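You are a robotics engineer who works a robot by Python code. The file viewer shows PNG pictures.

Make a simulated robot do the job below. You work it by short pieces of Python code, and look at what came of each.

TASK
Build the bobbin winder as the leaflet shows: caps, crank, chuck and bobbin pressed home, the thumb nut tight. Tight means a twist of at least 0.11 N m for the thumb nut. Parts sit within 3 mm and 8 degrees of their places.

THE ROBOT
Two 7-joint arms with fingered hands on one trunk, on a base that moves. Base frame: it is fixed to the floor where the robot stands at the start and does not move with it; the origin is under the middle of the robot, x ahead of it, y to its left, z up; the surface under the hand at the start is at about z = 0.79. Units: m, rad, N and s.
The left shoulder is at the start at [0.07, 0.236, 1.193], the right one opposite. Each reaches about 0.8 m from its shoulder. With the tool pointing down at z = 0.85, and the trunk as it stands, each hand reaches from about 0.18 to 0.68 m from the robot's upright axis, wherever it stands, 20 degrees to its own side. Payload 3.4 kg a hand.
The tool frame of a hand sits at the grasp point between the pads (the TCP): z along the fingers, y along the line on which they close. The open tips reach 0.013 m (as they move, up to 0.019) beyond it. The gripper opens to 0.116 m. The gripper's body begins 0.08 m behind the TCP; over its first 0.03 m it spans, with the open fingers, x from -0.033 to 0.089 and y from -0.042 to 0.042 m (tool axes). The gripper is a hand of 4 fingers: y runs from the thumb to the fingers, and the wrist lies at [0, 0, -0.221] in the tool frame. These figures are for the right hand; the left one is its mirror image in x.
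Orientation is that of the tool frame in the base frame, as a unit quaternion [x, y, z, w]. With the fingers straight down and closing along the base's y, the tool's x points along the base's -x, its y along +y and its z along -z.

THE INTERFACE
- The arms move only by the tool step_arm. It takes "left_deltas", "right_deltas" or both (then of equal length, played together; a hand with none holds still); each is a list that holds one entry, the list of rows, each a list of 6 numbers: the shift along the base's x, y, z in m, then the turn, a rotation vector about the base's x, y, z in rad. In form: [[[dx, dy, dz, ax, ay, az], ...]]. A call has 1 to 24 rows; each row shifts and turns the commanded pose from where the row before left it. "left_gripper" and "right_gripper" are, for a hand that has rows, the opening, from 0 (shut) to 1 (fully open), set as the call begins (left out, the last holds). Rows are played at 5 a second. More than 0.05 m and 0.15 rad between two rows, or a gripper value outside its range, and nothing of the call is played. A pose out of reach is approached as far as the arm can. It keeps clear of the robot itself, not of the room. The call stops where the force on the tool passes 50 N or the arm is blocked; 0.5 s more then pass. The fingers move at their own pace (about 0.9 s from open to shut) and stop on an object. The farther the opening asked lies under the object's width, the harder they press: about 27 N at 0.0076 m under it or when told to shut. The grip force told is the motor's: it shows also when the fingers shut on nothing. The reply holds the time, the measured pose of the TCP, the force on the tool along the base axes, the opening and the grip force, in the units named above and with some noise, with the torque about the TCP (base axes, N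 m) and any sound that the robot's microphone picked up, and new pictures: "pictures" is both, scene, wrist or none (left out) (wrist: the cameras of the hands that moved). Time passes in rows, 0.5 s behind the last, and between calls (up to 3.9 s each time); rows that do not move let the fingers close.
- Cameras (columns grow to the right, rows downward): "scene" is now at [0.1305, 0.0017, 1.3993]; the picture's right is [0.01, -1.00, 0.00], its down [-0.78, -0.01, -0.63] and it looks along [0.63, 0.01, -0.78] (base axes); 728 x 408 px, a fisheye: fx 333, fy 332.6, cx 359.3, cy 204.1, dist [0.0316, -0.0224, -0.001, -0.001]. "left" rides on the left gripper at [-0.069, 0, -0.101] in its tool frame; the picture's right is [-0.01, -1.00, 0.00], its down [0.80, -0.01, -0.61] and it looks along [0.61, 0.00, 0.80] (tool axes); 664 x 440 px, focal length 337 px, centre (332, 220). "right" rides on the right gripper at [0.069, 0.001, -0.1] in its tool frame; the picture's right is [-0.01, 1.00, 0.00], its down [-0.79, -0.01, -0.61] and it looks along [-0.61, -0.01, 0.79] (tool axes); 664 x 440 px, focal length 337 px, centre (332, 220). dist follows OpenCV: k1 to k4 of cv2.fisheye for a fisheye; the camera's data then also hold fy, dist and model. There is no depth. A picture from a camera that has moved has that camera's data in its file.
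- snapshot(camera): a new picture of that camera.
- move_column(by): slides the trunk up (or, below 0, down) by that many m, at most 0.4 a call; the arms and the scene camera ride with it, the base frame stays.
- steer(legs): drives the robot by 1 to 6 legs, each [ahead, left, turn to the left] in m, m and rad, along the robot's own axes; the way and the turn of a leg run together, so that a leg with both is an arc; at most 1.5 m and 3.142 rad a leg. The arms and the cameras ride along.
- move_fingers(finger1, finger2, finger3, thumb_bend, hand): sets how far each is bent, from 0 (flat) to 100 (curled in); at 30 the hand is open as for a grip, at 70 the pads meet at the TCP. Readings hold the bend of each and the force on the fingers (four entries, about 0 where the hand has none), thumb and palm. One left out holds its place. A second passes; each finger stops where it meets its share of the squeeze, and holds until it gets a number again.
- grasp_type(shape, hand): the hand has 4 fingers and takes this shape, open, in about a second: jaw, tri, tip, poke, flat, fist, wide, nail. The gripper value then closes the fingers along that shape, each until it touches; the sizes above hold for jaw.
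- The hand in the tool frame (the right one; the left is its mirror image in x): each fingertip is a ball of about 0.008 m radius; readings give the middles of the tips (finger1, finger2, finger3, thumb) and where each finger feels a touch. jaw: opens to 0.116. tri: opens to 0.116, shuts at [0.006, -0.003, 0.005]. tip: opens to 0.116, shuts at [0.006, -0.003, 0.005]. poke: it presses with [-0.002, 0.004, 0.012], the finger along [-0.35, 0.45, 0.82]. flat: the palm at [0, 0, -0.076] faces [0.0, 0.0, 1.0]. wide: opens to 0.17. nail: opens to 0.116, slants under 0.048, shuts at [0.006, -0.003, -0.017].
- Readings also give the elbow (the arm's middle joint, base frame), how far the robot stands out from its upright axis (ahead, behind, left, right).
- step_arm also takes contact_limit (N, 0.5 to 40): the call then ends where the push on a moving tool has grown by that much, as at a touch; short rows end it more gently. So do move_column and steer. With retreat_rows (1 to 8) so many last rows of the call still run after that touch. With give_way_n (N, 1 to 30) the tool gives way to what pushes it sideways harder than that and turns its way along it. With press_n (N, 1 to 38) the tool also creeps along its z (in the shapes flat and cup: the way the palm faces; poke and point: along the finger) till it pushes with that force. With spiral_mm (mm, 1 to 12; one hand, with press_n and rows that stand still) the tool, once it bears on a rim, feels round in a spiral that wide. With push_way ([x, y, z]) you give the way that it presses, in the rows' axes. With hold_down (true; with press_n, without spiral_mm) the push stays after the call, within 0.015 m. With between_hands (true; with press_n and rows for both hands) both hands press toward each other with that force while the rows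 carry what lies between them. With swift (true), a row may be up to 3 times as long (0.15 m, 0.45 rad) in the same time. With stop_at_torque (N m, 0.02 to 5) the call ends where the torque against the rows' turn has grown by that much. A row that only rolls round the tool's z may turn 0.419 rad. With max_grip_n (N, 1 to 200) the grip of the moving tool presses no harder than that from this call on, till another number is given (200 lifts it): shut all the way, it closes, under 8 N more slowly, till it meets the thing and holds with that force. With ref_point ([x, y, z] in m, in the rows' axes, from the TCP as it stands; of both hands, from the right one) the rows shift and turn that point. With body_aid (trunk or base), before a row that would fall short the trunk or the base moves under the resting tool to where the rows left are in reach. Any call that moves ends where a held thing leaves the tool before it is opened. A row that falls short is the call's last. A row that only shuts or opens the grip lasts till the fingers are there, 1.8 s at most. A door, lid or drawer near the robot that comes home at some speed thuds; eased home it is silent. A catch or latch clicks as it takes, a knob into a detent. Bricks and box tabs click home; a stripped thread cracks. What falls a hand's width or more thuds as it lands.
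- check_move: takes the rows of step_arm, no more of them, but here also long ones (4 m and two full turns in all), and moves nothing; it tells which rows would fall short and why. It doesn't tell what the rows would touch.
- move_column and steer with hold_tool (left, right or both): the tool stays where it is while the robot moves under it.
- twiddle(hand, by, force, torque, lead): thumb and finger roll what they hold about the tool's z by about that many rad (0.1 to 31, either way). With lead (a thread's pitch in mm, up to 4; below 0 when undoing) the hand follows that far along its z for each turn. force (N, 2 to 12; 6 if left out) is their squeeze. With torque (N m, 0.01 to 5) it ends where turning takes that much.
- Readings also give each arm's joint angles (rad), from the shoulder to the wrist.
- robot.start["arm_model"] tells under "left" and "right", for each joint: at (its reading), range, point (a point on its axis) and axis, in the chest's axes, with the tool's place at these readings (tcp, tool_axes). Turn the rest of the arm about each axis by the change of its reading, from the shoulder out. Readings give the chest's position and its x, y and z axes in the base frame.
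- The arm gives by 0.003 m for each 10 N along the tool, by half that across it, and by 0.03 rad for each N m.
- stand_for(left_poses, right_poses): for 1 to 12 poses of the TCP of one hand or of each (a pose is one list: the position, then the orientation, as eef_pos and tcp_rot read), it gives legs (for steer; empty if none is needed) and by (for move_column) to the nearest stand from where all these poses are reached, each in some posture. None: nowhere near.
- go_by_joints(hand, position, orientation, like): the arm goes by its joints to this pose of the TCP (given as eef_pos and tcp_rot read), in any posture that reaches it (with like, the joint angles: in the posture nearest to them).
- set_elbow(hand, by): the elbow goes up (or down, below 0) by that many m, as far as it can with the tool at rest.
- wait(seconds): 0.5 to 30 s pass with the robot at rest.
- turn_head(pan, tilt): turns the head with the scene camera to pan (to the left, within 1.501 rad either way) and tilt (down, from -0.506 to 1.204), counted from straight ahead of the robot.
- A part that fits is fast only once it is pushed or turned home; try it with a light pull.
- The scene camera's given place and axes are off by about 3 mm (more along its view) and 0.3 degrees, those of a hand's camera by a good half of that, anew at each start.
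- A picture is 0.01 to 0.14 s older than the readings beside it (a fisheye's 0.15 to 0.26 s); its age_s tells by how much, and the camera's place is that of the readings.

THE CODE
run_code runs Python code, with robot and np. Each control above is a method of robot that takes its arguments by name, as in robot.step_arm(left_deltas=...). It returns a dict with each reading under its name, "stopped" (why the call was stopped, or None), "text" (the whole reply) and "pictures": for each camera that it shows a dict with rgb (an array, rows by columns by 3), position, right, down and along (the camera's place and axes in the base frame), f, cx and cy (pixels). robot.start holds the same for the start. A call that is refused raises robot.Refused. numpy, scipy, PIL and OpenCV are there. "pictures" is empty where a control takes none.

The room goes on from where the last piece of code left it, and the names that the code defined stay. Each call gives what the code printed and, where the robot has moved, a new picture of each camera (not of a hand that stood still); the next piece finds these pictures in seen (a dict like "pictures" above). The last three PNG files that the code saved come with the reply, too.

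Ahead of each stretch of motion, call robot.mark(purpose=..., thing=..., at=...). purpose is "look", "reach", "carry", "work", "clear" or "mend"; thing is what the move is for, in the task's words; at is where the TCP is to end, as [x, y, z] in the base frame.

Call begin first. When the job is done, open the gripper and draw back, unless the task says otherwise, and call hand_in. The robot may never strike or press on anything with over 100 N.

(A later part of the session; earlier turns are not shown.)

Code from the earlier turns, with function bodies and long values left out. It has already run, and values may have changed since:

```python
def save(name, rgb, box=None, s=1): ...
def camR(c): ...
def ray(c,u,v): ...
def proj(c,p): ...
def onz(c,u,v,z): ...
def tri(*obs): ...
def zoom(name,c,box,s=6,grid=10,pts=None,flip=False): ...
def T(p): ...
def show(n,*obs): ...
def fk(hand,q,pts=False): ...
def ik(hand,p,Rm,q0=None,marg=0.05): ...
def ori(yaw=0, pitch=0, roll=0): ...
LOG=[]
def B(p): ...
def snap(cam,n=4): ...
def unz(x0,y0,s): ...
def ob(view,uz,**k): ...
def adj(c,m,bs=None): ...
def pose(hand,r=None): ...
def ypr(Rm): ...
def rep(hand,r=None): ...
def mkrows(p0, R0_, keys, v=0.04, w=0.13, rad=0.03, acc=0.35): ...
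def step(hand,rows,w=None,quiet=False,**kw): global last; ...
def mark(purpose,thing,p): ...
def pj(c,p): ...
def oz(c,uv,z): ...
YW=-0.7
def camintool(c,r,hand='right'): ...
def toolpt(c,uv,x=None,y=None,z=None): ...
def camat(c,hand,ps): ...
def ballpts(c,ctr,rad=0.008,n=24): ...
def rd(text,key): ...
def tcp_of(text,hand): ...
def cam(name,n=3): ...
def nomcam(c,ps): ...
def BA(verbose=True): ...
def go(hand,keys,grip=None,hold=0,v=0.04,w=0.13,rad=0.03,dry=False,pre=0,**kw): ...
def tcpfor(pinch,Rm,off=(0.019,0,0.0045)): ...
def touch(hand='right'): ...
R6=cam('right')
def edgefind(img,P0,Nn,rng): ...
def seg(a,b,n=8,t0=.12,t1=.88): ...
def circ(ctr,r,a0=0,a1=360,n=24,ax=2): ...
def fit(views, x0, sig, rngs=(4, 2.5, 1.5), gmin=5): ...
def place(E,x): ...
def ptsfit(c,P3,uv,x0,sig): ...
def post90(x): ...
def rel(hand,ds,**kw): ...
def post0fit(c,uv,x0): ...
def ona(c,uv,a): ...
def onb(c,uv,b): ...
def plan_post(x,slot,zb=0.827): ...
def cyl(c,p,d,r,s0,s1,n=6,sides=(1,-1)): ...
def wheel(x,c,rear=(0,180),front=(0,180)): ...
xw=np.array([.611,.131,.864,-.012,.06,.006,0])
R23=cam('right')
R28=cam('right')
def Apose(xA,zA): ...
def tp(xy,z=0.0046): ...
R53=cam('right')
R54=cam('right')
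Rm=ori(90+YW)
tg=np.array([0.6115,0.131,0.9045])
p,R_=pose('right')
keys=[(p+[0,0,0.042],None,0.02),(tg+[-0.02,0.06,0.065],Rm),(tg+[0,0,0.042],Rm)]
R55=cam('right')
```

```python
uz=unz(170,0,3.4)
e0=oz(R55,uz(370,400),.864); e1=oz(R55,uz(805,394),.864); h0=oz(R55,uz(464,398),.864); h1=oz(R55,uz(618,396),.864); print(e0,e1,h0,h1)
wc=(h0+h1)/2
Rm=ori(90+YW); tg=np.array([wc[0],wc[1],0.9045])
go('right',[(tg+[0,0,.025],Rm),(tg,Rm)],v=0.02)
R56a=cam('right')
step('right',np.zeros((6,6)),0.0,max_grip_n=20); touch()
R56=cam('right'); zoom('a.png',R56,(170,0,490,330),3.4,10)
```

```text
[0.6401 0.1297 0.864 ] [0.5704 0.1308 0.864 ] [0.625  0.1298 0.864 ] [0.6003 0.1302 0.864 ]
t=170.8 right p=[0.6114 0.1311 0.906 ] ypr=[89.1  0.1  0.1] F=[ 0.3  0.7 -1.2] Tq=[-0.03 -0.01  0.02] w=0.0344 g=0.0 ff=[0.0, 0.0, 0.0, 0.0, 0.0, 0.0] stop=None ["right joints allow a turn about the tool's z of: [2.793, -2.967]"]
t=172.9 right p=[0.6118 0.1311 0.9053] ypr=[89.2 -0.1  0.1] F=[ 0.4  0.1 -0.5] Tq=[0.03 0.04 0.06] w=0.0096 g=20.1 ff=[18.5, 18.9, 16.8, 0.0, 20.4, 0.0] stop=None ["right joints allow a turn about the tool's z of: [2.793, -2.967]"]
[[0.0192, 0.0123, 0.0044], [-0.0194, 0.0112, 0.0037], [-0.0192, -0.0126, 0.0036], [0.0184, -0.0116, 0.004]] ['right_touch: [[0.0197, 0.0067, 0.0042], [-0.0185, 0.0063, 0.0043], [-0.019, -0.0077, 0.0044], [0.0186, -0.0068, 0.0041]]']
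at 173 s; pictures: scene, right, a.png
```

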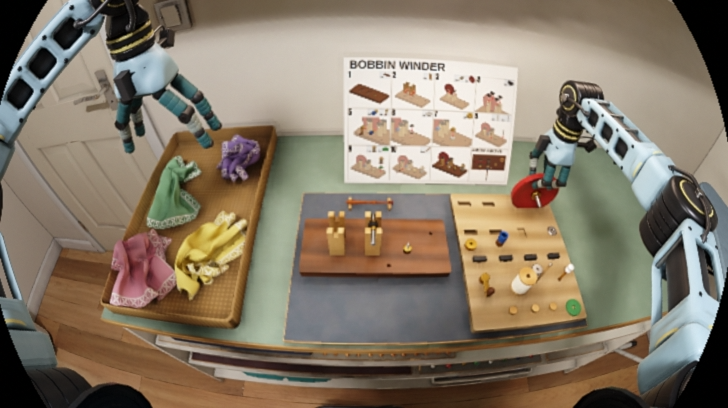

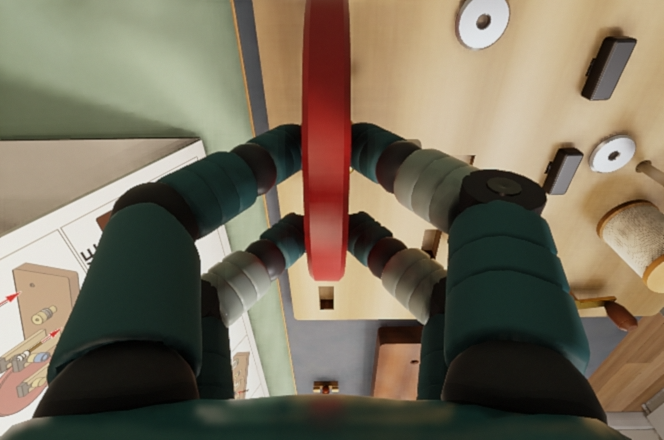

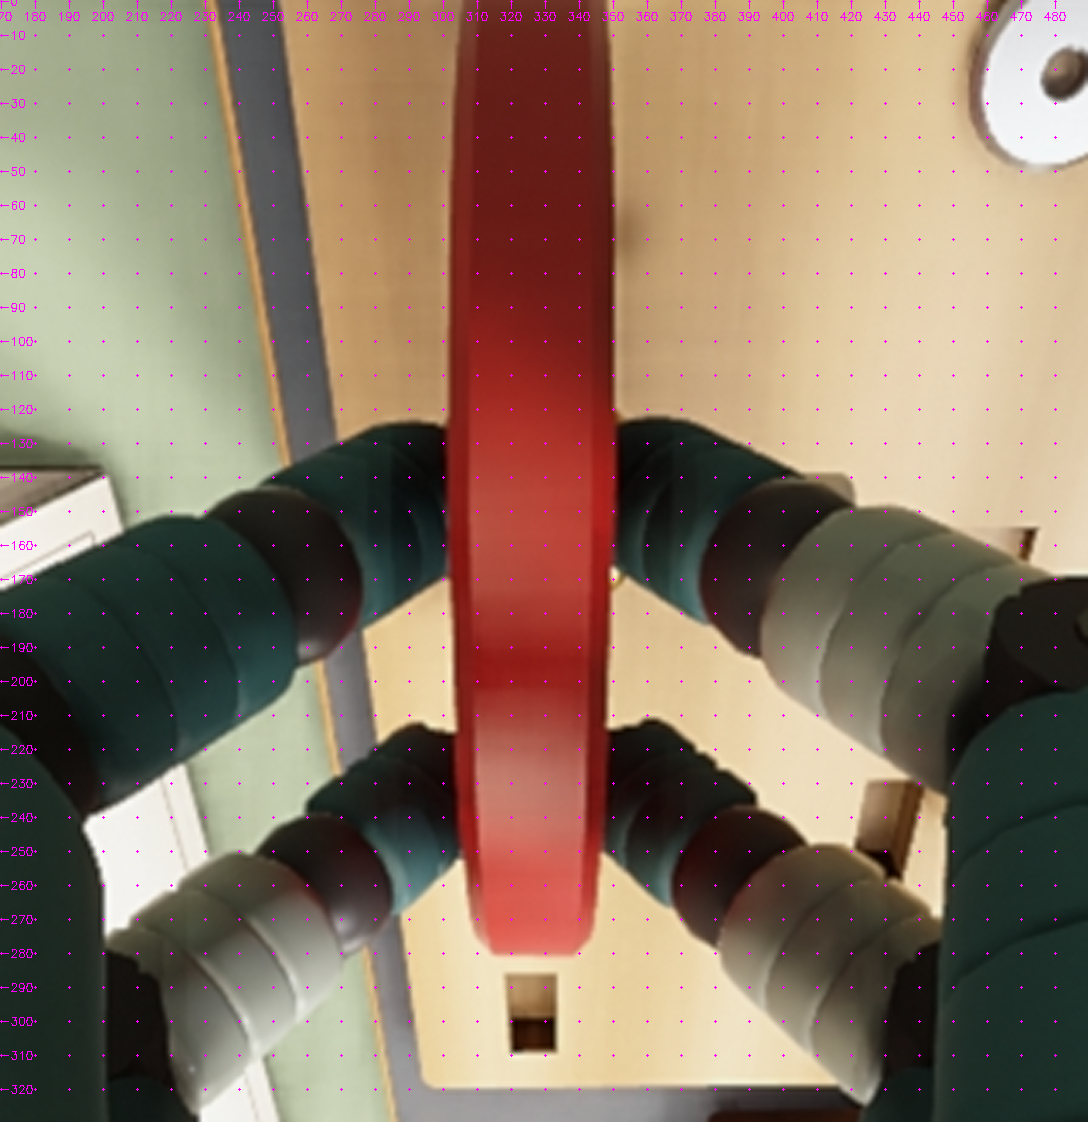

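```python
S=cam('scene'); Rr=cam('right')
zoom('a.png',S,(0,0,728,408),2,0)
zoom('b.png',Rr,(0,0,664,440),2,0)
import os; print([f for f in os.listdir('.') if f.endswith('.png')][:200])
```

```text
['a.png', 'c.png', 'b.png']
at 173 s; pictures: a.png, b.png
```

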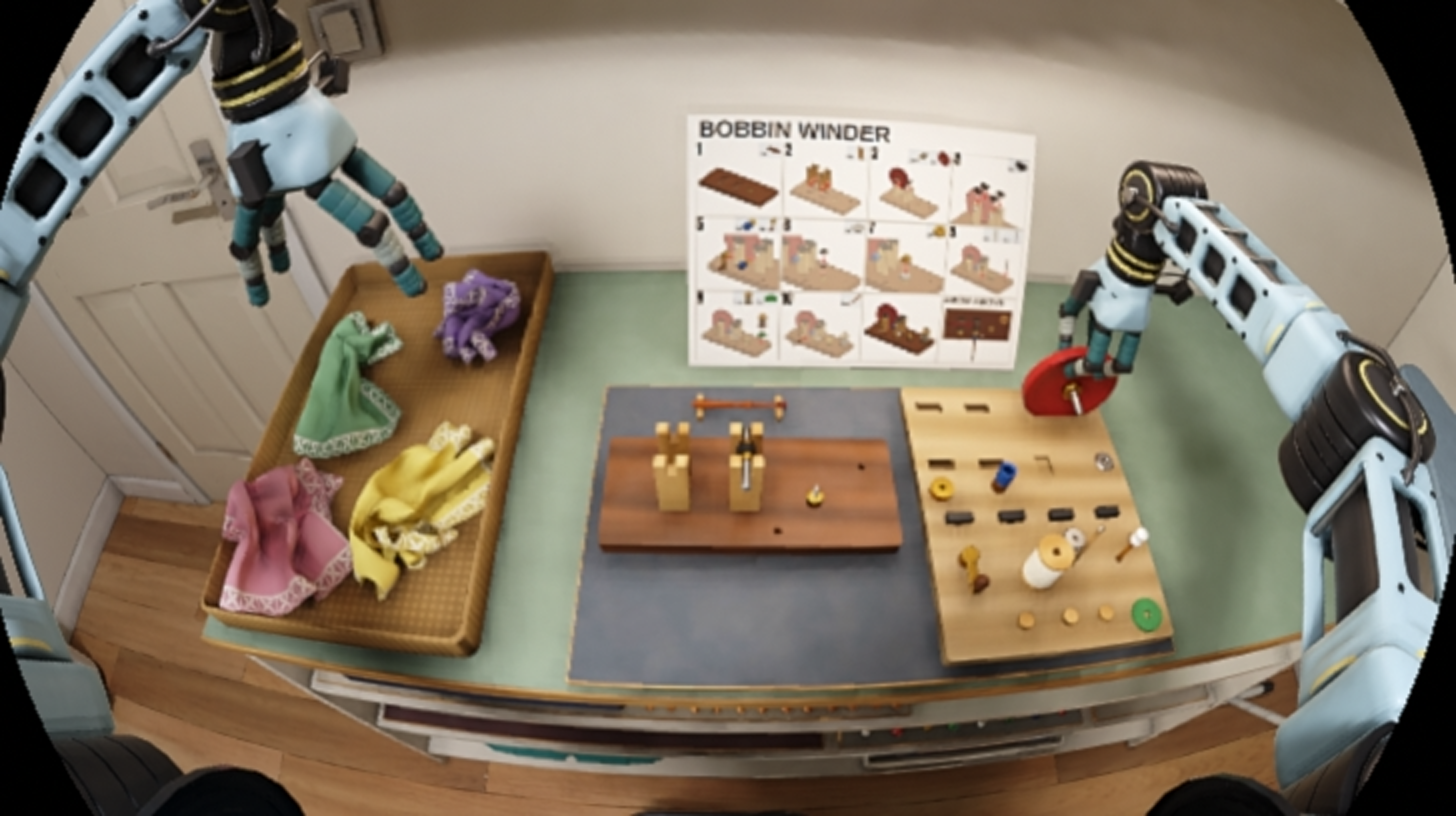

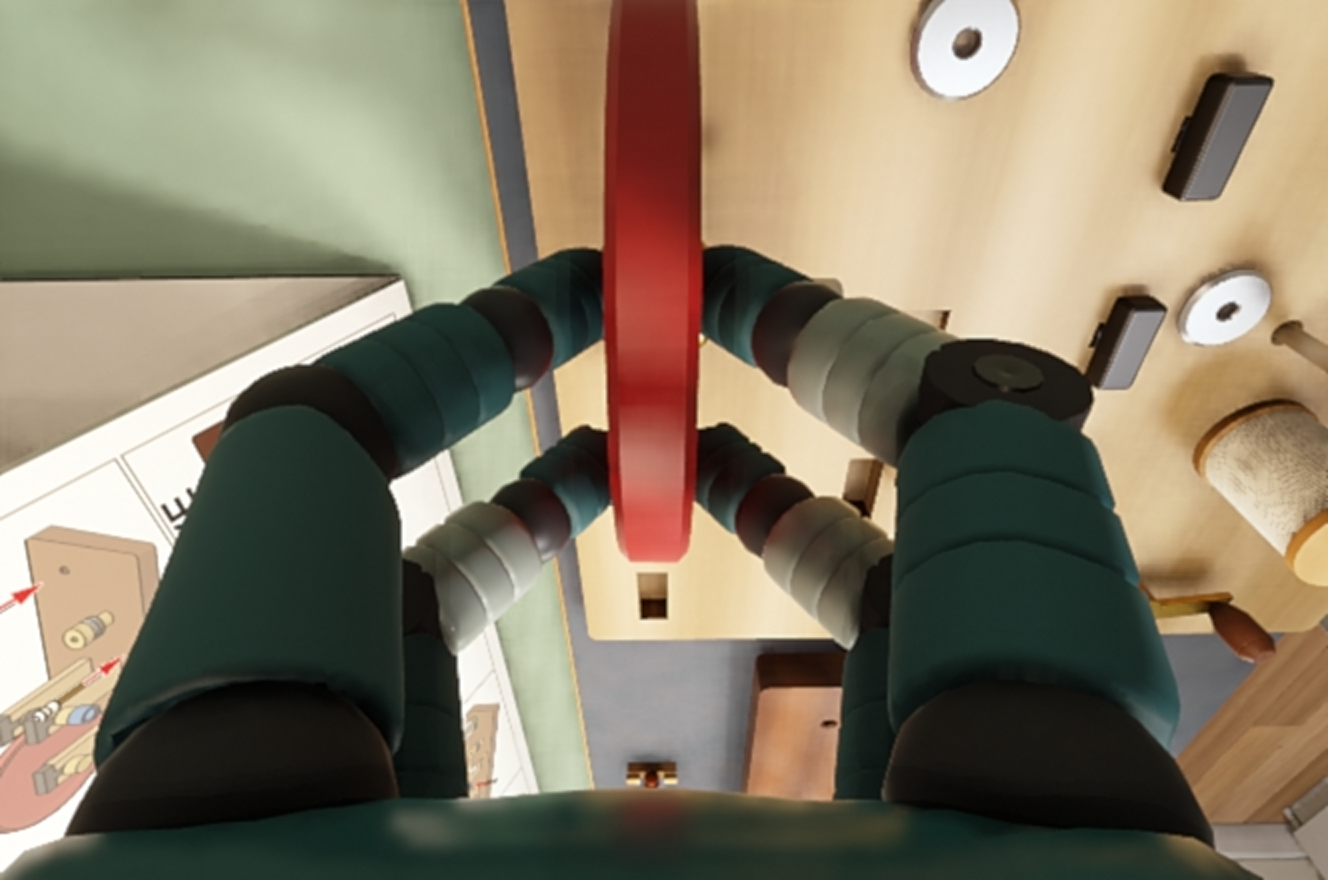

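```python
R90=ori(90+YW)
p,_=pose('right')
mark('carry','wheel',(0.507,0.580,0.929))
keys=[((p[0],p[1],0.935),None,0.015),((0.60,0.16,1.0),R90),((0.507,0.40,1.02),R90),((0.507,0.580,1.02),R90),((0.507,0.580,0.962),R90,0.02)]
go('right',keys,dry=True)
go('right',keys,hold=1)
touch()
S=cam('scene'); R60=cam('right')
zoom('a.png',S,(280,140,440,280),7,0)
zoom('b.png',R60,(0,0,664,440),2,0)
```

```text
19 every row is in reach
right fingertips at the last pose, as now bent (base frame): [[0.674, 0.323, 0.959], [0.69, 0.357, 0.959], [0.712, 0.348, 0.959], [0.696, 0.313, 0.959]]
t=177.9 right p=[0.5078 0.5795 0.9624] ypr=[89.7 -0.  -0. ] F=[-0.1  0.7 -1.6] Tq=[-0.    0.01  0.03] w=0.0097 g=19.7 ff=[19.1, 18.3, 17.3, 0.0, 20.3, 0.0] stop=None ["right joints allow a turn about the tool's z of: [1.745, -4.189]"]
[[0.0192, 0.0123, 0.0044], [-0.0194, 0.0112, 0.0037], [-0.0192, -0.0126, 0.0036], [0.0199, -0.0116, 0.0044]] ['right_touch: [[0.0187, 0.0075, 0.004], [-0.0181, 0.0055, 0.0033], [-0.0188, -0.0079, 0.0037], [0.0188, -0.0068, 0.0035]]']
at 178 s; pictures: scene, right, a.png, b.png
```

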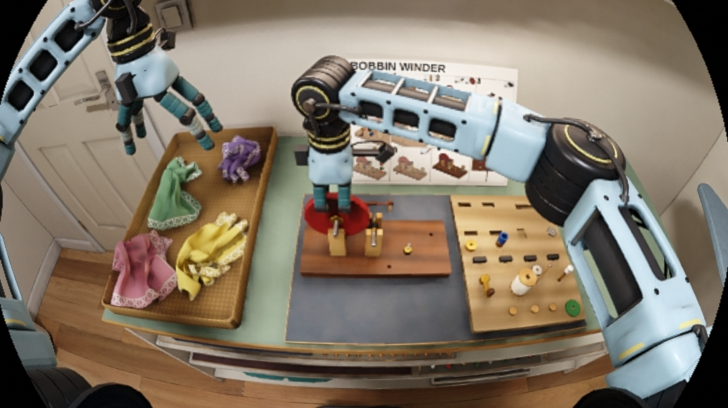

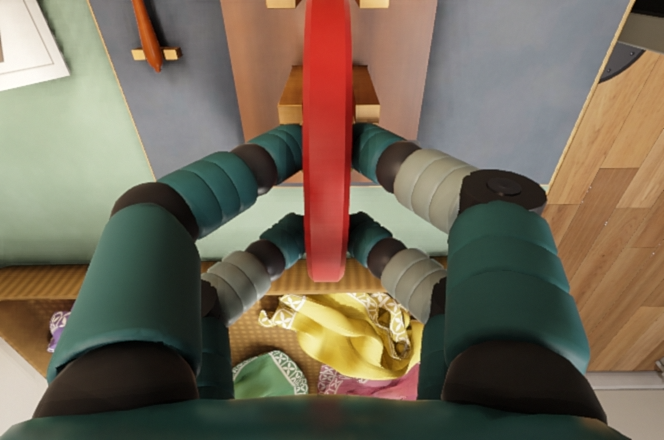

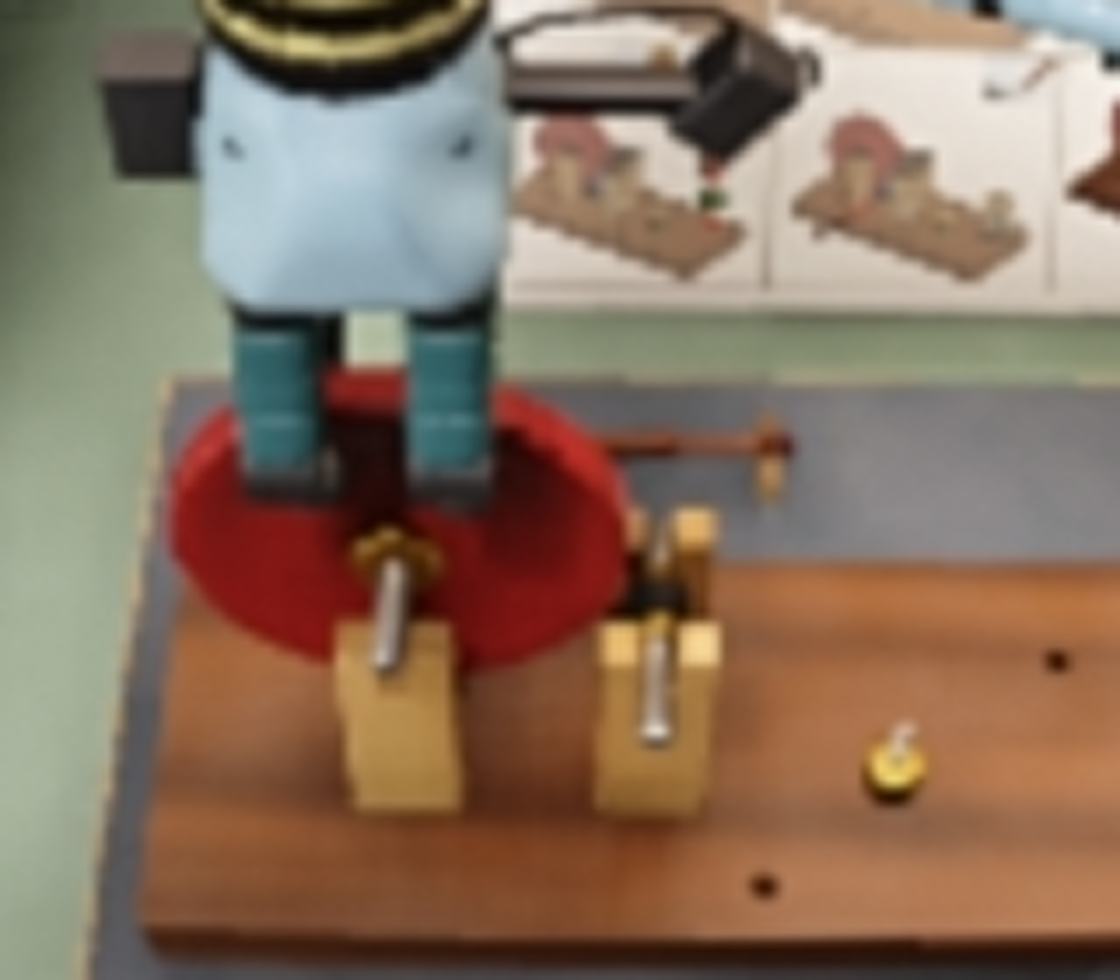

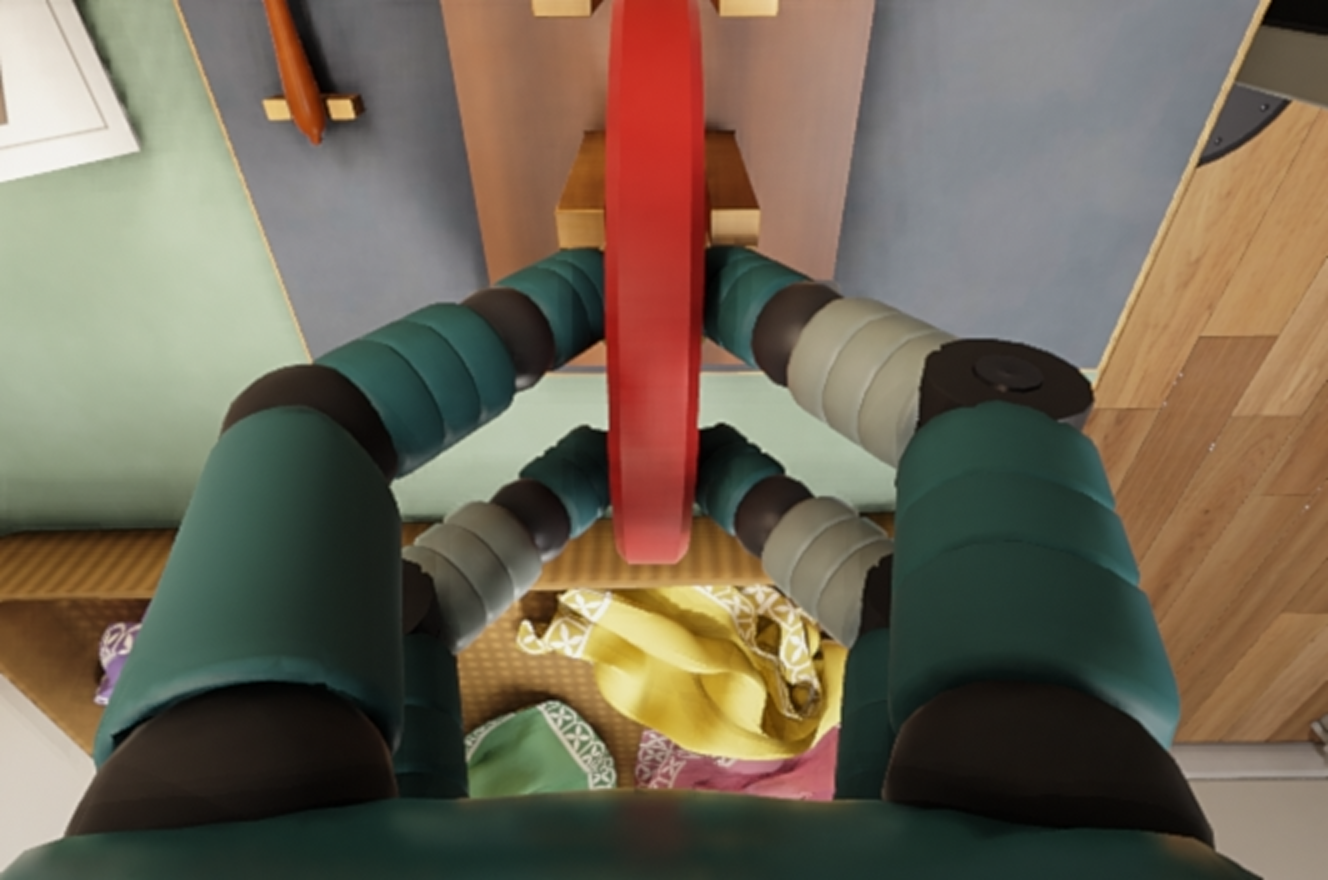

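```python
zoom('b.png',R60,(260,0,400,140),8,10)
for uv in [(278,104.5),(379.5,104),(279,123),(378.5,122.5)]:
    print(oz(R60,uv,0.899), toolpt(R60,uv,z=0.9624-0.899))
for uv in [(302.5,125),(352.5,125),(304,200),(350,200)]:
    print(toolpt(R60,uv,z=-0.012))
pts=[pj(S,p) for p in [(0.5078-0.042,0.5785,0.921),(0.5078-0.012,0.5785,0.921),(0.4822,0.5809+0.01485,0.899),(0.4822,0.5809-0.01485,0.899),(0.465,0.5114,0.888)]]
zoom('a.png',S,(310,200,390,265),14,0,pts=pts)
```

```text
[0.5319 0.5663 0.899 ] [ 0.0131 -0.0241  0.0634]
[0.483 0.567 0.899] [0.0126 0.0248 0.0634]
[0.5324 0.5755 0.899 ] [ 0.0039 -0.0246  0.0634]
[0.4829 0.5762 0.899 ] [0.0035 0.0249 0.0634]
[ 0.0325 -0.0059 -0.012 ]
[ 0.0323  0.0075 -0.012 ]
[ 0.0083 -0.007  -0.012 ]
[ 0.0081  0.0073 -0.012 ]
at 178 s; pictures: b.png, a.png
```

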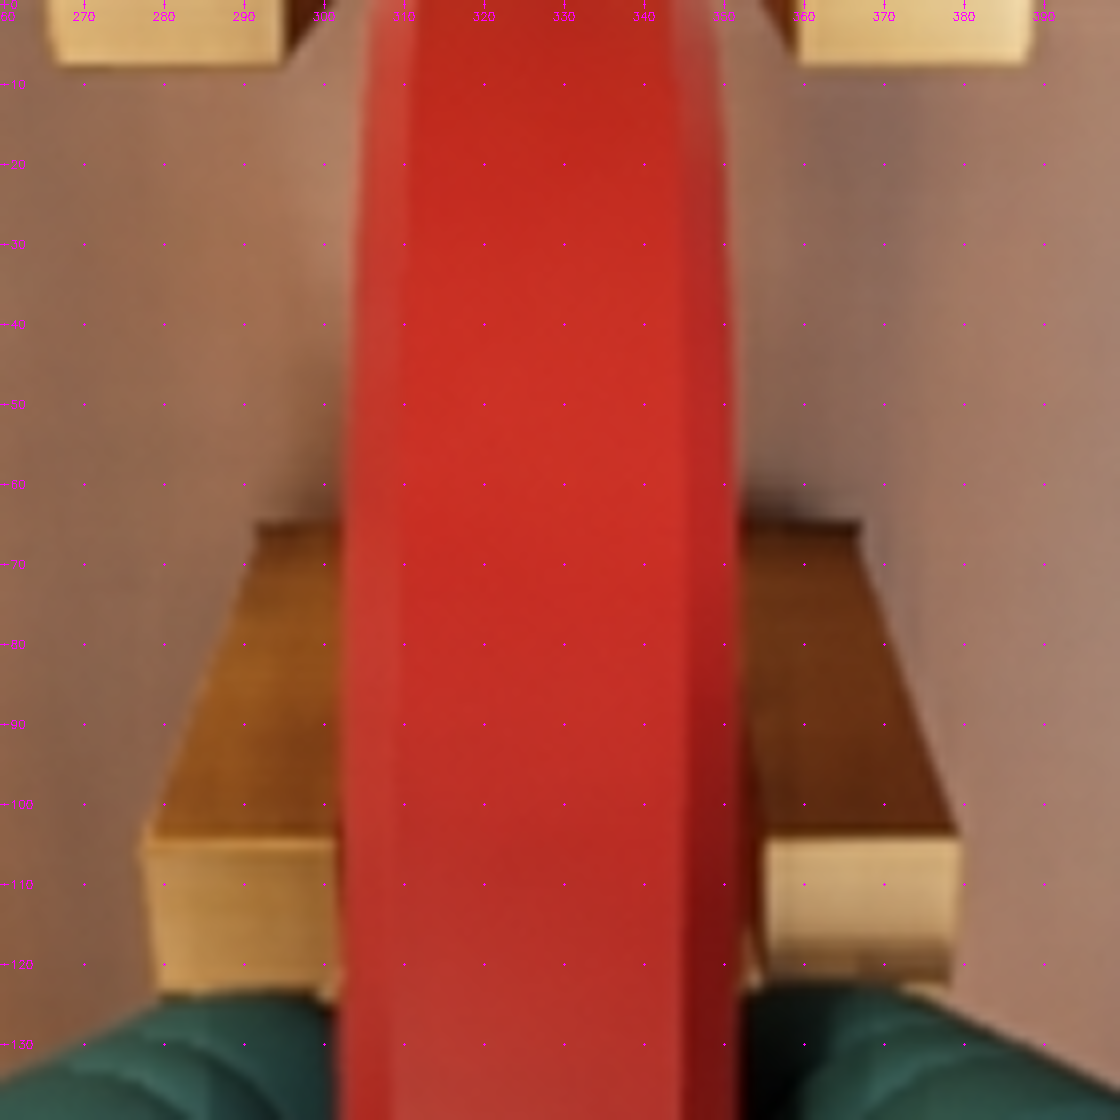

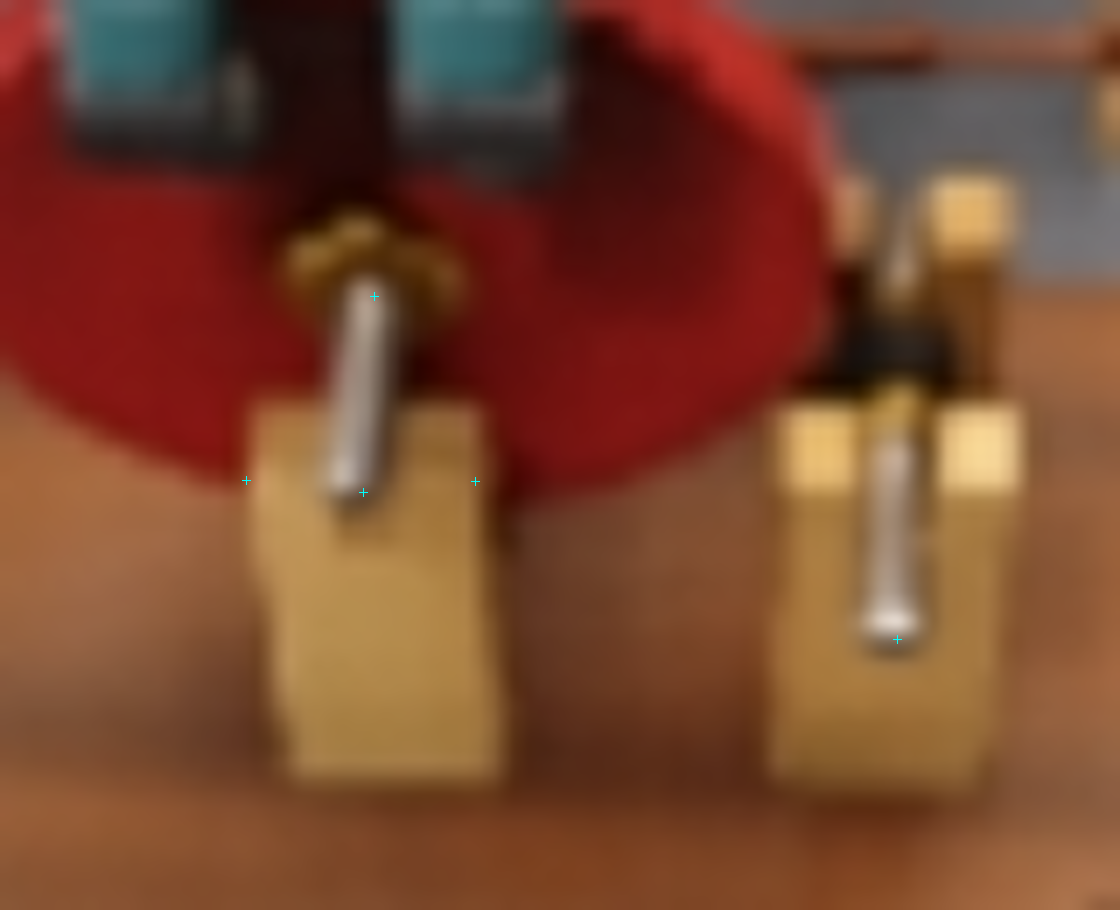

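```python
rel('right',[[0,0,-0.005]]*3+[[0,0,-0.003]]*7,contact_limit=4)
touch()
S=cam('scene'); R61=cam('right')
zoom('a.png',S,(300,190,400,275),12,0)
zoom('b.png',R61,(200,0,460,240),4,0)
```

```text
t=180.6 right p=[0.5075 0.5803 0.9296] ypr=[89.7 -0.  -0. ] F=[-0.5  0.6 -0.1] Tq=[-0.03 -0.02  0.02] w=0.0098 g=20.4 ff=[19.6, 18.9, 17.6, 0.0, 20.7, 0.1] stop=stopped in row 10 (right hand): the force on the tool changed by as much as was asked; the commanded pose now lies on the row's line, as far along as the tool got ["right joints allow a turn about the tool's z of: [1.745, -4.189]", "stopped in row 10 (right hand): the force on the tool changed by as much as was asked; the commanded pose now lies on the row's line, as far along as the tool got"]
[[0.0192, 0.0123, 0.0044], [-0.0194, 0.0112, 0.0037], [-0.0192, -0.0126, 0.0036], [0.0199, -0.0116, 0.0044]] ['right_touch: [[0.0193, 0.0076, 0.004], [-0.0172, 0.0062, 0.0043], [-0.0186, -0.0079, 0.004], [0.0174, -0.007, 0.0038]]']
at 181 s; pictures: scene, right, a.png, b.png
```

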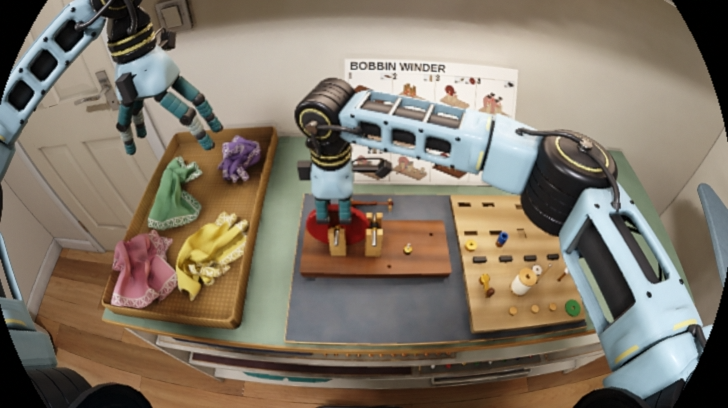

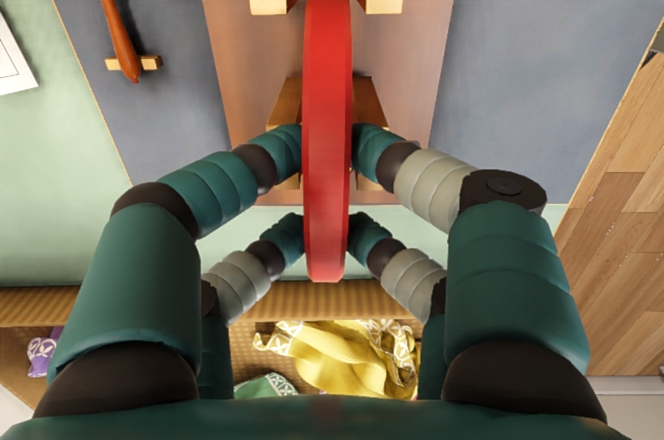

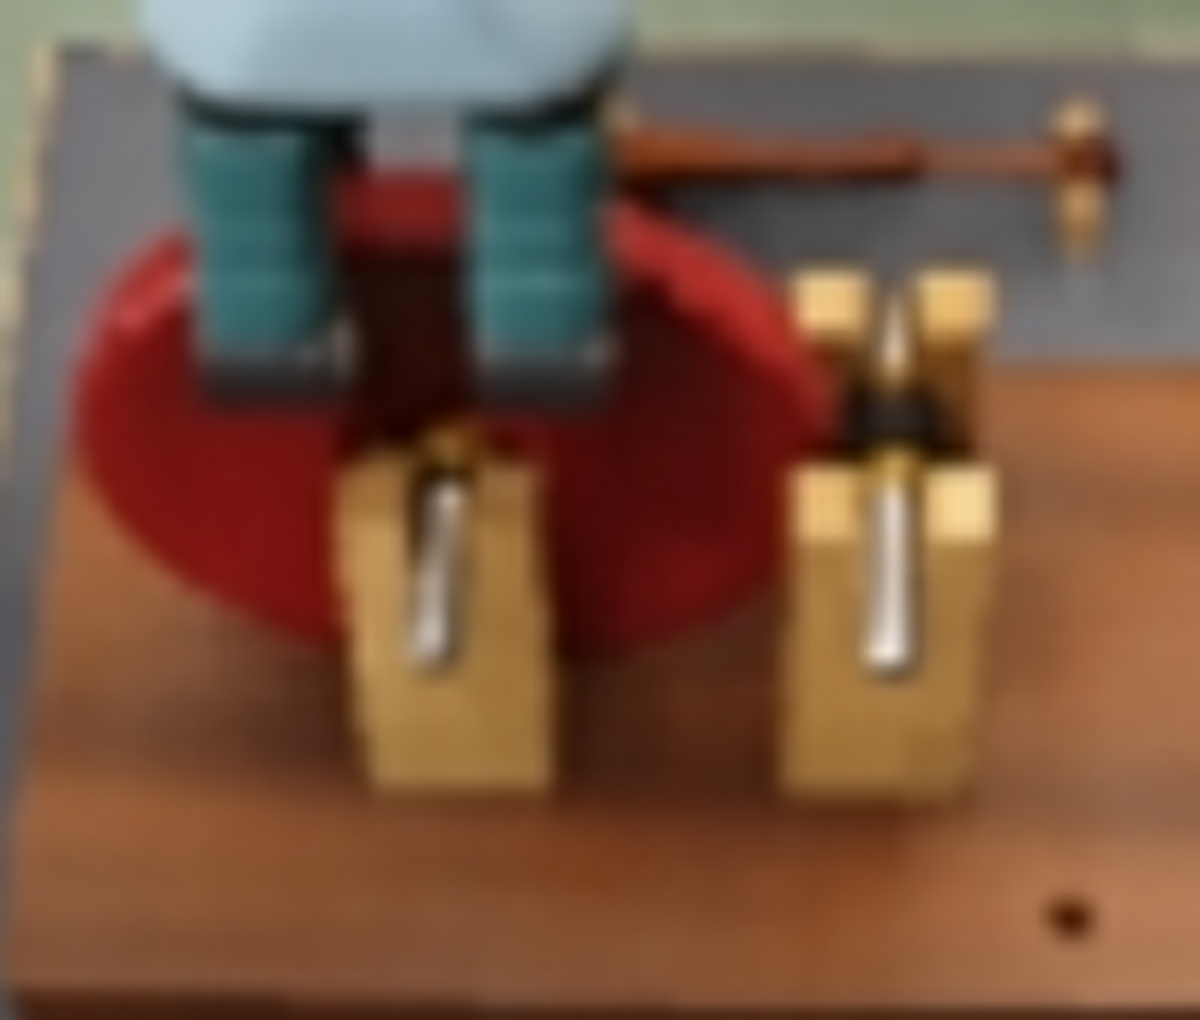

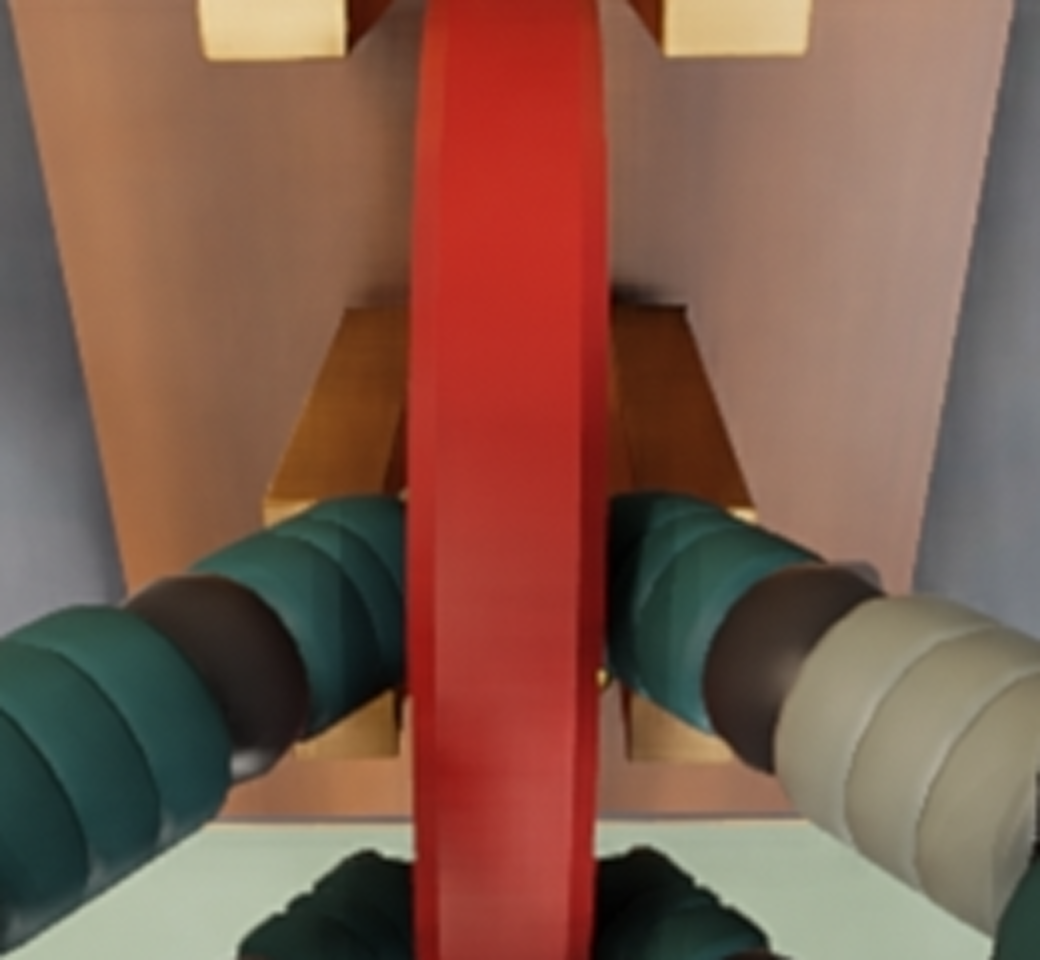

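```python
import re
rows=[]
for t in LOG:
    m=re.search(r'right_fingertips: (.*)',t); w=re.search(r'right_gripper_width: (.*)',t); s=re.search(r'right_shape: (.*)',t); b=re.search(r'right_bend: (.*)',t); f=re.search(r'right_finger forces: (.*)',t)
    if m:
        ft=np.array(eval(m.group(1))); ff=eval(f.group(1))
        if max(ff)<0.6: rows.append((s.group(1),float(w.group(1)),np.abs(ft[:,1]).mean().round(4),ft[:,2].mean().round(4),eval(b.group(1))))
for r in sorted(set((r[0],r[1],r[2],r[3],tuple(r[4])) for r in rows)): print(r)
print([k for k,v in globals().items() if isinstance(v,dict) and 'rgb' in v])
zoom('a.png',Rr,(520,20,664,210),6,10)
```

```text
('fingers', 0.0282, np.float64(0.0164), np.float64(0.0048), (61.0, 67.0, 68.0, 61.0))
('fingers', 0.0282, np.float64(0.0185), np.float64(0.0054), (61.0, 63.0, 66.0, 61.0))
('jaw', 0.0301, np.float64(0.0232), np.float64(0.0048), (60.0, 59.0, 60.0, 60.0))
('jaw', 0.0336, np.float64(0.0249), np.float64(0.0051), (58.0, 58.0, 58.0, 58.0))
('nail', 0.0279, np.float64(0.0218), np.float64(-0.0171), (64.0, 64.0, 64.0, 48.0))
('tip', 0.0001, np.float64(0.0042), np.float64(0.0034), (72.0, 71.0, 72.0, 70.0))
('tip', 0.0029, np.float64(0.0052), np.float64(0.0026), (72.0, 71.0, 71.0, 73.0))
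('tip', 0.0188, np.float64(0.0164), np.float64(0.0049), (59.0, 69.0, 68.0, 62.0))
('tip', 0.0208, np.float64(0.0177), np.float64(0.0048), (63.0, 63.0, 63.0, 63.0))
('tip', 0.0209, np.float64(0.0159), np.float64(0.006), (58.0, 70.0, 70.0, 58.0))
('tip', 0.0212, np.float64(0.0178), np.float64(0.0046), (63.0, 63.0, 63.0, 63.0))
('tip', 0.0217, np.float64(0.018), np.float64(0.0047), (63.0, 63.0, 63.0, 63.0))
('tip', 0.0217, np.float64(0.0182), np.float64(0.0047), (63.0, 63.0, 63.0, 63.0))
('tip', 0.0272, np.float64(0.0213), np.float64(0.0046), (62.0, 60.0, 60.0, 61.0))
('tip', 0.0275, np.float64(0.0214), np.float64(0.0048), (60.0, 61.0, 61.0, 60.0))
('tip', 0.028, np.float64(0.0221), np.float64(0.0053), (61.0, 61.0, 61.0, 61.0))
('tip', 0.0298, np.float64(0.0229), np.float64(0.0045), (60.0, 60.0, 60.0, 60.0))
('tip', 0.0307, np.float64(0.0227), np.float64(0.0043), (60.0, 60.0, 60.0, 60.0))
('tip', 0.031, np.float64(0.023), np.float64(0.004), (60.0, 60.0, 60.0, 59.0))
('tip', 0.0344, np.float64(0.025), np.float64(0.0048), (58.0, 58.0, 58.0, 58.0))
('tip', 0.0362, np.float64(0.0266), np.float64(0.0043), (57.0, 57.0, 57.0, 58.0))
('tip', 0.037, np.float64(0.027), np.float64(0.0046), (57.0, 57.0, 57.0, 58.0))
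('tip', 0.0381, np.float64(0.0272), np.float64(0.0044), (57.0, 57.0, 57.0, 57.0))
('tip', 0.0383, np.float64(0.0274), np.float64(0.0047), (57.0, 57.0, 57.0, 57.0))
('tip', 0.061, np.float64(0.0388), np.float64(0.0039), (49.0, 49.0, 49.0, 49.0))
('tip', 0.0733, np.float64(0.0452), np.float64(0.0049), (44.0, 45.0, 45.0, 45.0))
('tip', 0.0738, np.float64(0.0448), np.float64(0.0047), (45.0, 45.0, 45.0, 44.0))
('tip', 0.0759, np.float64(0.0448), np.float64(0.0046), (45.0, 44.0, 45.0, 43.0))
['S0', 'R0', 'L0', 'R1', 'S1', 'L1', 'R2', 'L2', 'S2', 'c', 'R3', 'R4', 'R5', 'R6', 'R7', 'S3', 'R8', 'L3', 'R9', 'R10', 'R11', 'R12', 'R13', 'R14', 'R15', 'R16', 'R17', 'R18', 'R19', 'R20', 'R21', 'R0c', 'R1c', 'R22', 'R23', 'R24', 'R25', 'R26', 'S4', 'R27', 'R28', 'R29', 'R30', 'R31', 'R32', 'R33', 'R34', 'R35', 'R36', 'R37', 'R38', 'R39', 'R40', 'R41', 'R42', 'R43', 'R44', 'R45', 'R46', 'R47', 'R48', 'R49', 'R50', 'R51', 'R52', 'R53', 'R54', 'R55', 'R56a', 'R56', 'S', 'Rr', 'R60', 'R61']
at 181 s; pictures: a.png
```

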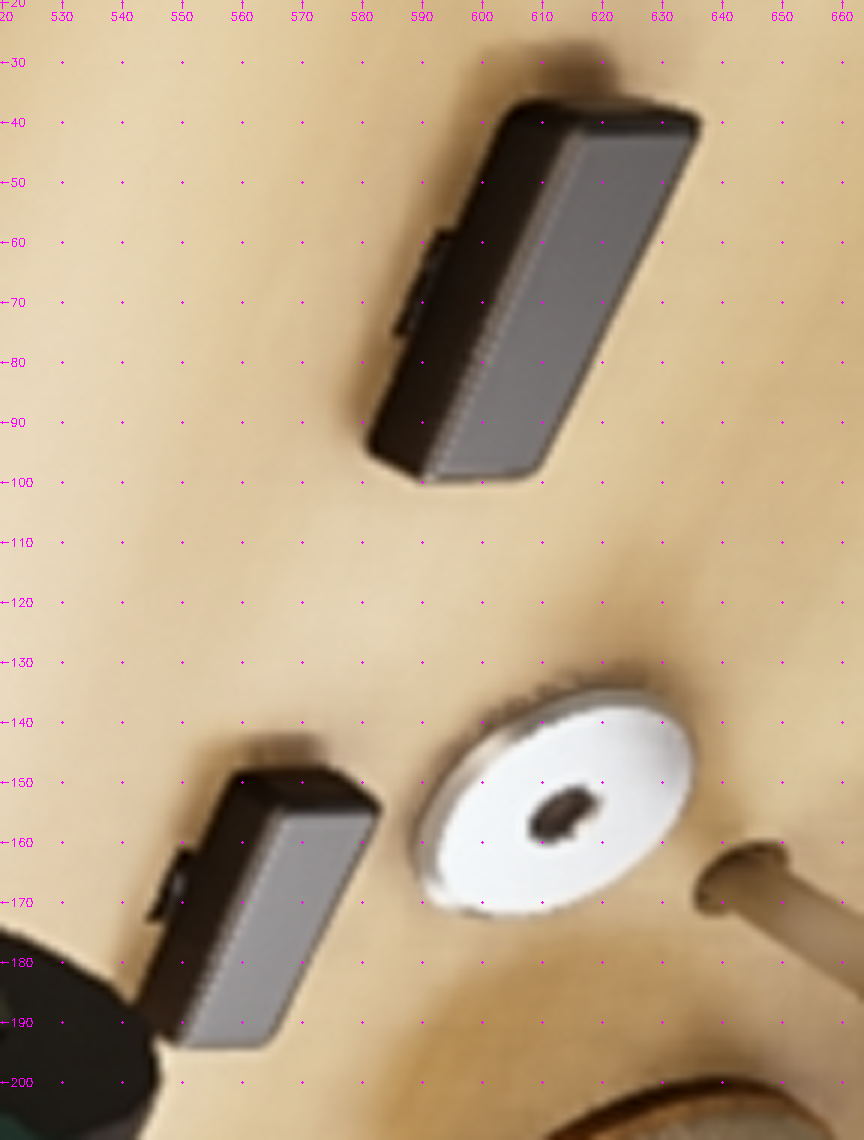

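```python
CAPS=[(0.4685,0.291),(0.469,0.231),(0.468,0.170),(0.467,0.110)]
def views(p,margin=15):
    out=[]
    for k,v in list(globals().items()):
        if isinstance(v,dict) and 'rgb' in v and k.startswith('R') and 'tcp' in v:
            o=T(v['position']); d=np.array(p)-o
            if d@T(v['along'])<0.03: continue
            uv=pj(v,p)
            if margin<uv[0]<664-margin and margin<uv[1]<400: out.append((k,np.round(uv).astype(int).tolist(),round(float(np.linalg.norm(d)),3),np.round(o,3).tolist()))
    return out
for c_ in CAPS:
    print(c_)
    for v in views((*c_,0.823)): print('   ',v)
```

```text
(0.4685, 0.291)
    ('R2', [453, 93], 0.222, [0.538, 0.229, 1.025])
    ('R3', [466, 119], 0.186, [0.534, 0.228, 0.985])
    ('R4', [466, 119], 0.186, [0.534, 0.228, 0.985])
    ('R5', [444, 99], 0.221, [0.533, 0.226, 1.024])
    ('R6', [490, 86], 0.172, [0.537, 0.246, 0.974])
    ('R7', [463, 63], 0.203, [0.536, 0.247, 1.01])
    ('R14', [566, 164], 0.263, [0.614, 0.185, 1.014])
    ('R15', [576, 164], 0.257, [0.615, 0.188, 1.008])
    ('R27', [429, 295], 0.225, [0.526, 0.117, 0.953])
    ('R28', [438, 336], 0.21, [0.526, 0.117, 0.925])
    ('R29', [438, 340], 0.209, [0.526, 0.117, 0.924])
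    ('R30', [438, 337], 0.208, [0.525, 0.119, 0.925])
    ('R31', [435, 321], 0.213, [0.525, 0.119, 0.934])
    ('R32', [435, 321], 0.213, [0.525, 0.119, 0.934])
    ('R33', [433, 344], 0.209, [0.528, 0.119, 0.927])
    ('R34', [432, 346], 0.208, [0.527, 0.12, 0.926])
    ('R35', [427, 332], 0.213, [0.527, 0.119, 0.935])
    ('R36', [432, 342], 0.21, [0.528, 0.116, 0.924])
    ('R37', [432, 342], 0.21, [0.527, 0.117, 0.925])
    ('R38', [429, 337], 0.212, [0.527, 0.116, 0.928])
    ('R55', [491, 266], 0.347, [0.609, 0.063, 1.044])
    ('R56a', [507, 299], 0.323, [0.608, 0.064, 1.005])
    ('R56', [507, 300], 0.323, [0.609, 0.064, 1.005])
    ('Rr', [507, 300], 0.323, [0.609, 0.064, 1.005])
(0.469, 0.231)
    ('R14', [610, 63], 0.245, [0.614, 0.185, 1.014])
    ('R15', [624, 58], 0.239, [0.615, 0.188, 1.008])
    ('R22', [496, 18], 0.153, [0.451, 0.171, 0.963])
    ('R23', [538, 40], 0.121, [0.451, 0.174, 0.928])
    ('R24', [538, 40], 0.121, [0.451, 0.174, 0.928])
    ('R25', [529, 34], 0.127, [0.451, 0.174, 0.935])
    ('R26', [487, 18], 0.158, [0.451, 0.173, 0.969])
    ('R27', [447, 222], 0.182, [0.526, 0.117, 0.953])
    ('R28', [463, 264], 0.163, [0.526, 0.117, 0.925])
    ('R29', [462, 268], 0.162, [0.526, 0.117, 0.924])
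    ('R30', [463, 264], 0.162, [0.525, 0.119, 0.925])
    ('R31', [457, 248], 0.168, [0.525, 0.119, 0.934])
    ('R32', [457, 248], 0.168, [0.525, 0.119, 0.934])
    ('R33', [458, 270], 0.163, [0.528, 0.119, 0.927])
    ('R34', [458, 272], 0.162, [0.527, 0.12, 0.926])
    ('R35', [451, 259], 0.169, [0.527, 0.119, 0.935])
    ('R36', [458, 271], 0.164, [0.528, 0.116, 0.924])
    ('R37', [458, 271], 0.164, [0.527, 0.117, 0.925])
    ('R38', [454, 266], 0.166, [0.527, 0.116, 0.928])
    ('R39', [513, 38], 0.139, [0.449, 0.171, 0.947])
    ('R40', [539, 49], 0.125, [0.453, 0.171, 0.931])
    ('R41', [539, 49], 0.125, [0.452, 0.171, 0.931])
    ('R42', [528, 46], 0.13, [0.452, 0.171, 0.937])
    ('R43', [533, 46], 0.125, [0.452, 0.172, 0.932])
    ('R44', [557, 44], 0.137, [0.452, 0.161, 0.94])
    ('R45', [556, 47], 0.128, [0.452, 0.167, 0.932])
    ('R46', [563, 45], 0.129, [0.453, 0.164, 0.932])
    ('R47', [570, 38], 0.138, [0.453, 0.158, 0.939])
    ('R48', [612, 47], 0.139, [0.452, 0.149, 0.934])
    ('R49', [625, 28], 0.133, [0.449, 0.152, 0.928])
    ('R50', [624, 29], 0.132, [0.449, 0.153, 0.928])
    ('R51', [602, 21], 0.144, [0.449, 0.151, 0.941])
    ('R55', [509, 214], 0.311, [0.609, 0.063, 1.044])
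    ('R56a', [530, 245], 0.284, [0.608, 0.064, 1.005])
    ('R56', [531, 246], 0.284, [0.609, 0.064, 1.005])
    ('Rr', [531, 246], 0.284, [0.609, 0.064, 1.005])
(0.468, 0.17)
    ('R22', [327, 20], 0.141, [0.451, 0.171, 0.963])
    ('R23', [320, 42], 0.107, [0.451, 0.174, 0.928])
    ('R24', [320, 42], 0.107, [0.451, 0.174, 0.928])
    ('R25', [321, 36], 0.113, [0.451, 0.174, 0.935])
    ('R26', [324, 20], 0.147, [0.451, 0.173, 0.969])
    ('R27', [481, 105], 0.152, [0.526, 0.117, 0.953])
    ('R28', [510, 140], 0.129, [0.526, 0.117, 0.925])
    ('R29', [509, 142], 0.127, [0.526, 0.117, 0.924])
    ('R30', [510, 137], 0.128, [0.525, 0.119, 0.925])
    ('R31', [500, 124], 0.135, [0.525, 0.119, 0.934])
    ('R32', [500, 124], 0.135, [0.525, 0.119, 0.934])
    ('R33', [506, 146], 0.13, [0.528, 0.119, 0.927])
    ('R34', [506, 147], 0.129, [0.527, 0.12, 0.926])
    ('R35', [494, 137], 0.136, [0.527, 0.119, 0.935])
    ('R36', [507, 149], 0.129, [0.528, 0.116, 0.924])
    ('R37', [507, 149], 0.129, [0.527, 0.117, 0.925])
    ('R38', [501, 145], 0.132, [0.527, 0.116, 0.928])
    ('R39', [327, 36], 0.125, [0.449, 0.171, 0.947])
    ('R40', [329, 46], 0.11, [0.453, 0.171, 0.931])
    ('R41', [328, 48], 0.109, [0.452, 0.171, 0.931])
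    ('R42', [327, 44], 0.115, [0.452, 0.171, 0.937])
    ('R43', [324, 46], 0.11, [0.452, 0.172, 0.932])
    ('R44', [360, 44], 0.118, [0.452, 0.161, 0.94])
    ('R45', [345, 45], 0.11, [0.452, 0.167, 0.932])
    ('R46', [352, 44], 0.11, [0.453, 0.164, 0.932])
    ('R47', [371, 37], 0.118, [0.453, 0.158, 0.939])
    ('R48', [406, 46], 0.114, [0.452, 0.149, 0.934])
    ('R49', [400, 44], 0.108, [0.449, 0.152, 0.928])
    ('R50', [399, 44], 0.108, [0.449, 0.153, 0.928])
    ('R51', [399, 36], 0.121, [0.449, 0.151, 0.941])
    ('R55', [536, 145], 0.283, [0.609, 0.063, 1.044])
    ('R56a', [565, 171], 0.253, [0.608, 0.064, 1.005])
    ('R56', [565, 172], 0.253, [0.609, 0.064, 1.005])
    ('Rr', [565, 172], 0.253, [0.609, 0.064, 1.005])
(0.467, 0.11)
    ('R22', [160, 22], 0.154, [0.451, 0.171, 0.963])
    ('R23', [107, 44], 0.124, [0.451, 0.174, 0.928])
    ('R24', [107, 44], 0.124, [0.451, 0.174, 0.928])
    ('R25', [118, 38], 0.13, [0.451, 0.174, 0.935])
    ('R26', [165, 21], 0.16, [0.451, 0.173, 0.969])
    ('R39', [142, 34], 0.139, [0.449, 0.171, 0.947])
    ('R40', [120, 44], 0.125, [0.453, 0.171, 0.931])
    ('R41', [119, 46], 0.125, [0.452, 0.171, 0.931])
    ('R42', [128, 42], 0.13, [0.452, 0.171, 0.937])
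    ('R43', [117, 45], 0.126, [0.452, 0.172, 0.932])
    ('R44', [166, 44], 0.128, [0.452, 0.161, 0.94])
    ('R45', [138, 44], 0.124, [0.452, 0.167, 0.932])
    ('R46', [145, 42], 0.123, [0.453, 0.164, 0.932])
    ('R47', [175, 37], 0.127, [0.453, 0.158, 0.939])
    ('R48', [203, 46], 0.119, [0.452, 0.149, 0.934])
    ('R49', [190, 58], 0.115, [0.449, 0.152, 0.928])
    ('R50', [188, 59], 0.115, [0.449, 0.153, 0.928])
    ('R51', [209, 49], 0.126, [0.449, 0.151, 0.941])
    ('R55', [571, 51], 0.267, [0.609, 0.063, 1.044])
    ('R56a', [613, 66], 0.235, [0.608, 0.064, 1.005])
    ('R56', [614, 67], 0.235, [0.609, 0.064, 1.005])
    ('Rr', [614, 67], 0.235, [0.609, 0.064, 1.005])
at 181 s; pictures: none, as the robot has not moved
```

```python
zoom('a.png',R28,(460,90,580,190),9,10)
zoom('b.png',R23,(60,0,380,110),4,20)
zoom('c.png',R6,(420,30,560,150),8,10)
```

```text
at 181 s; pictures: a.png, b.png, c.png
```

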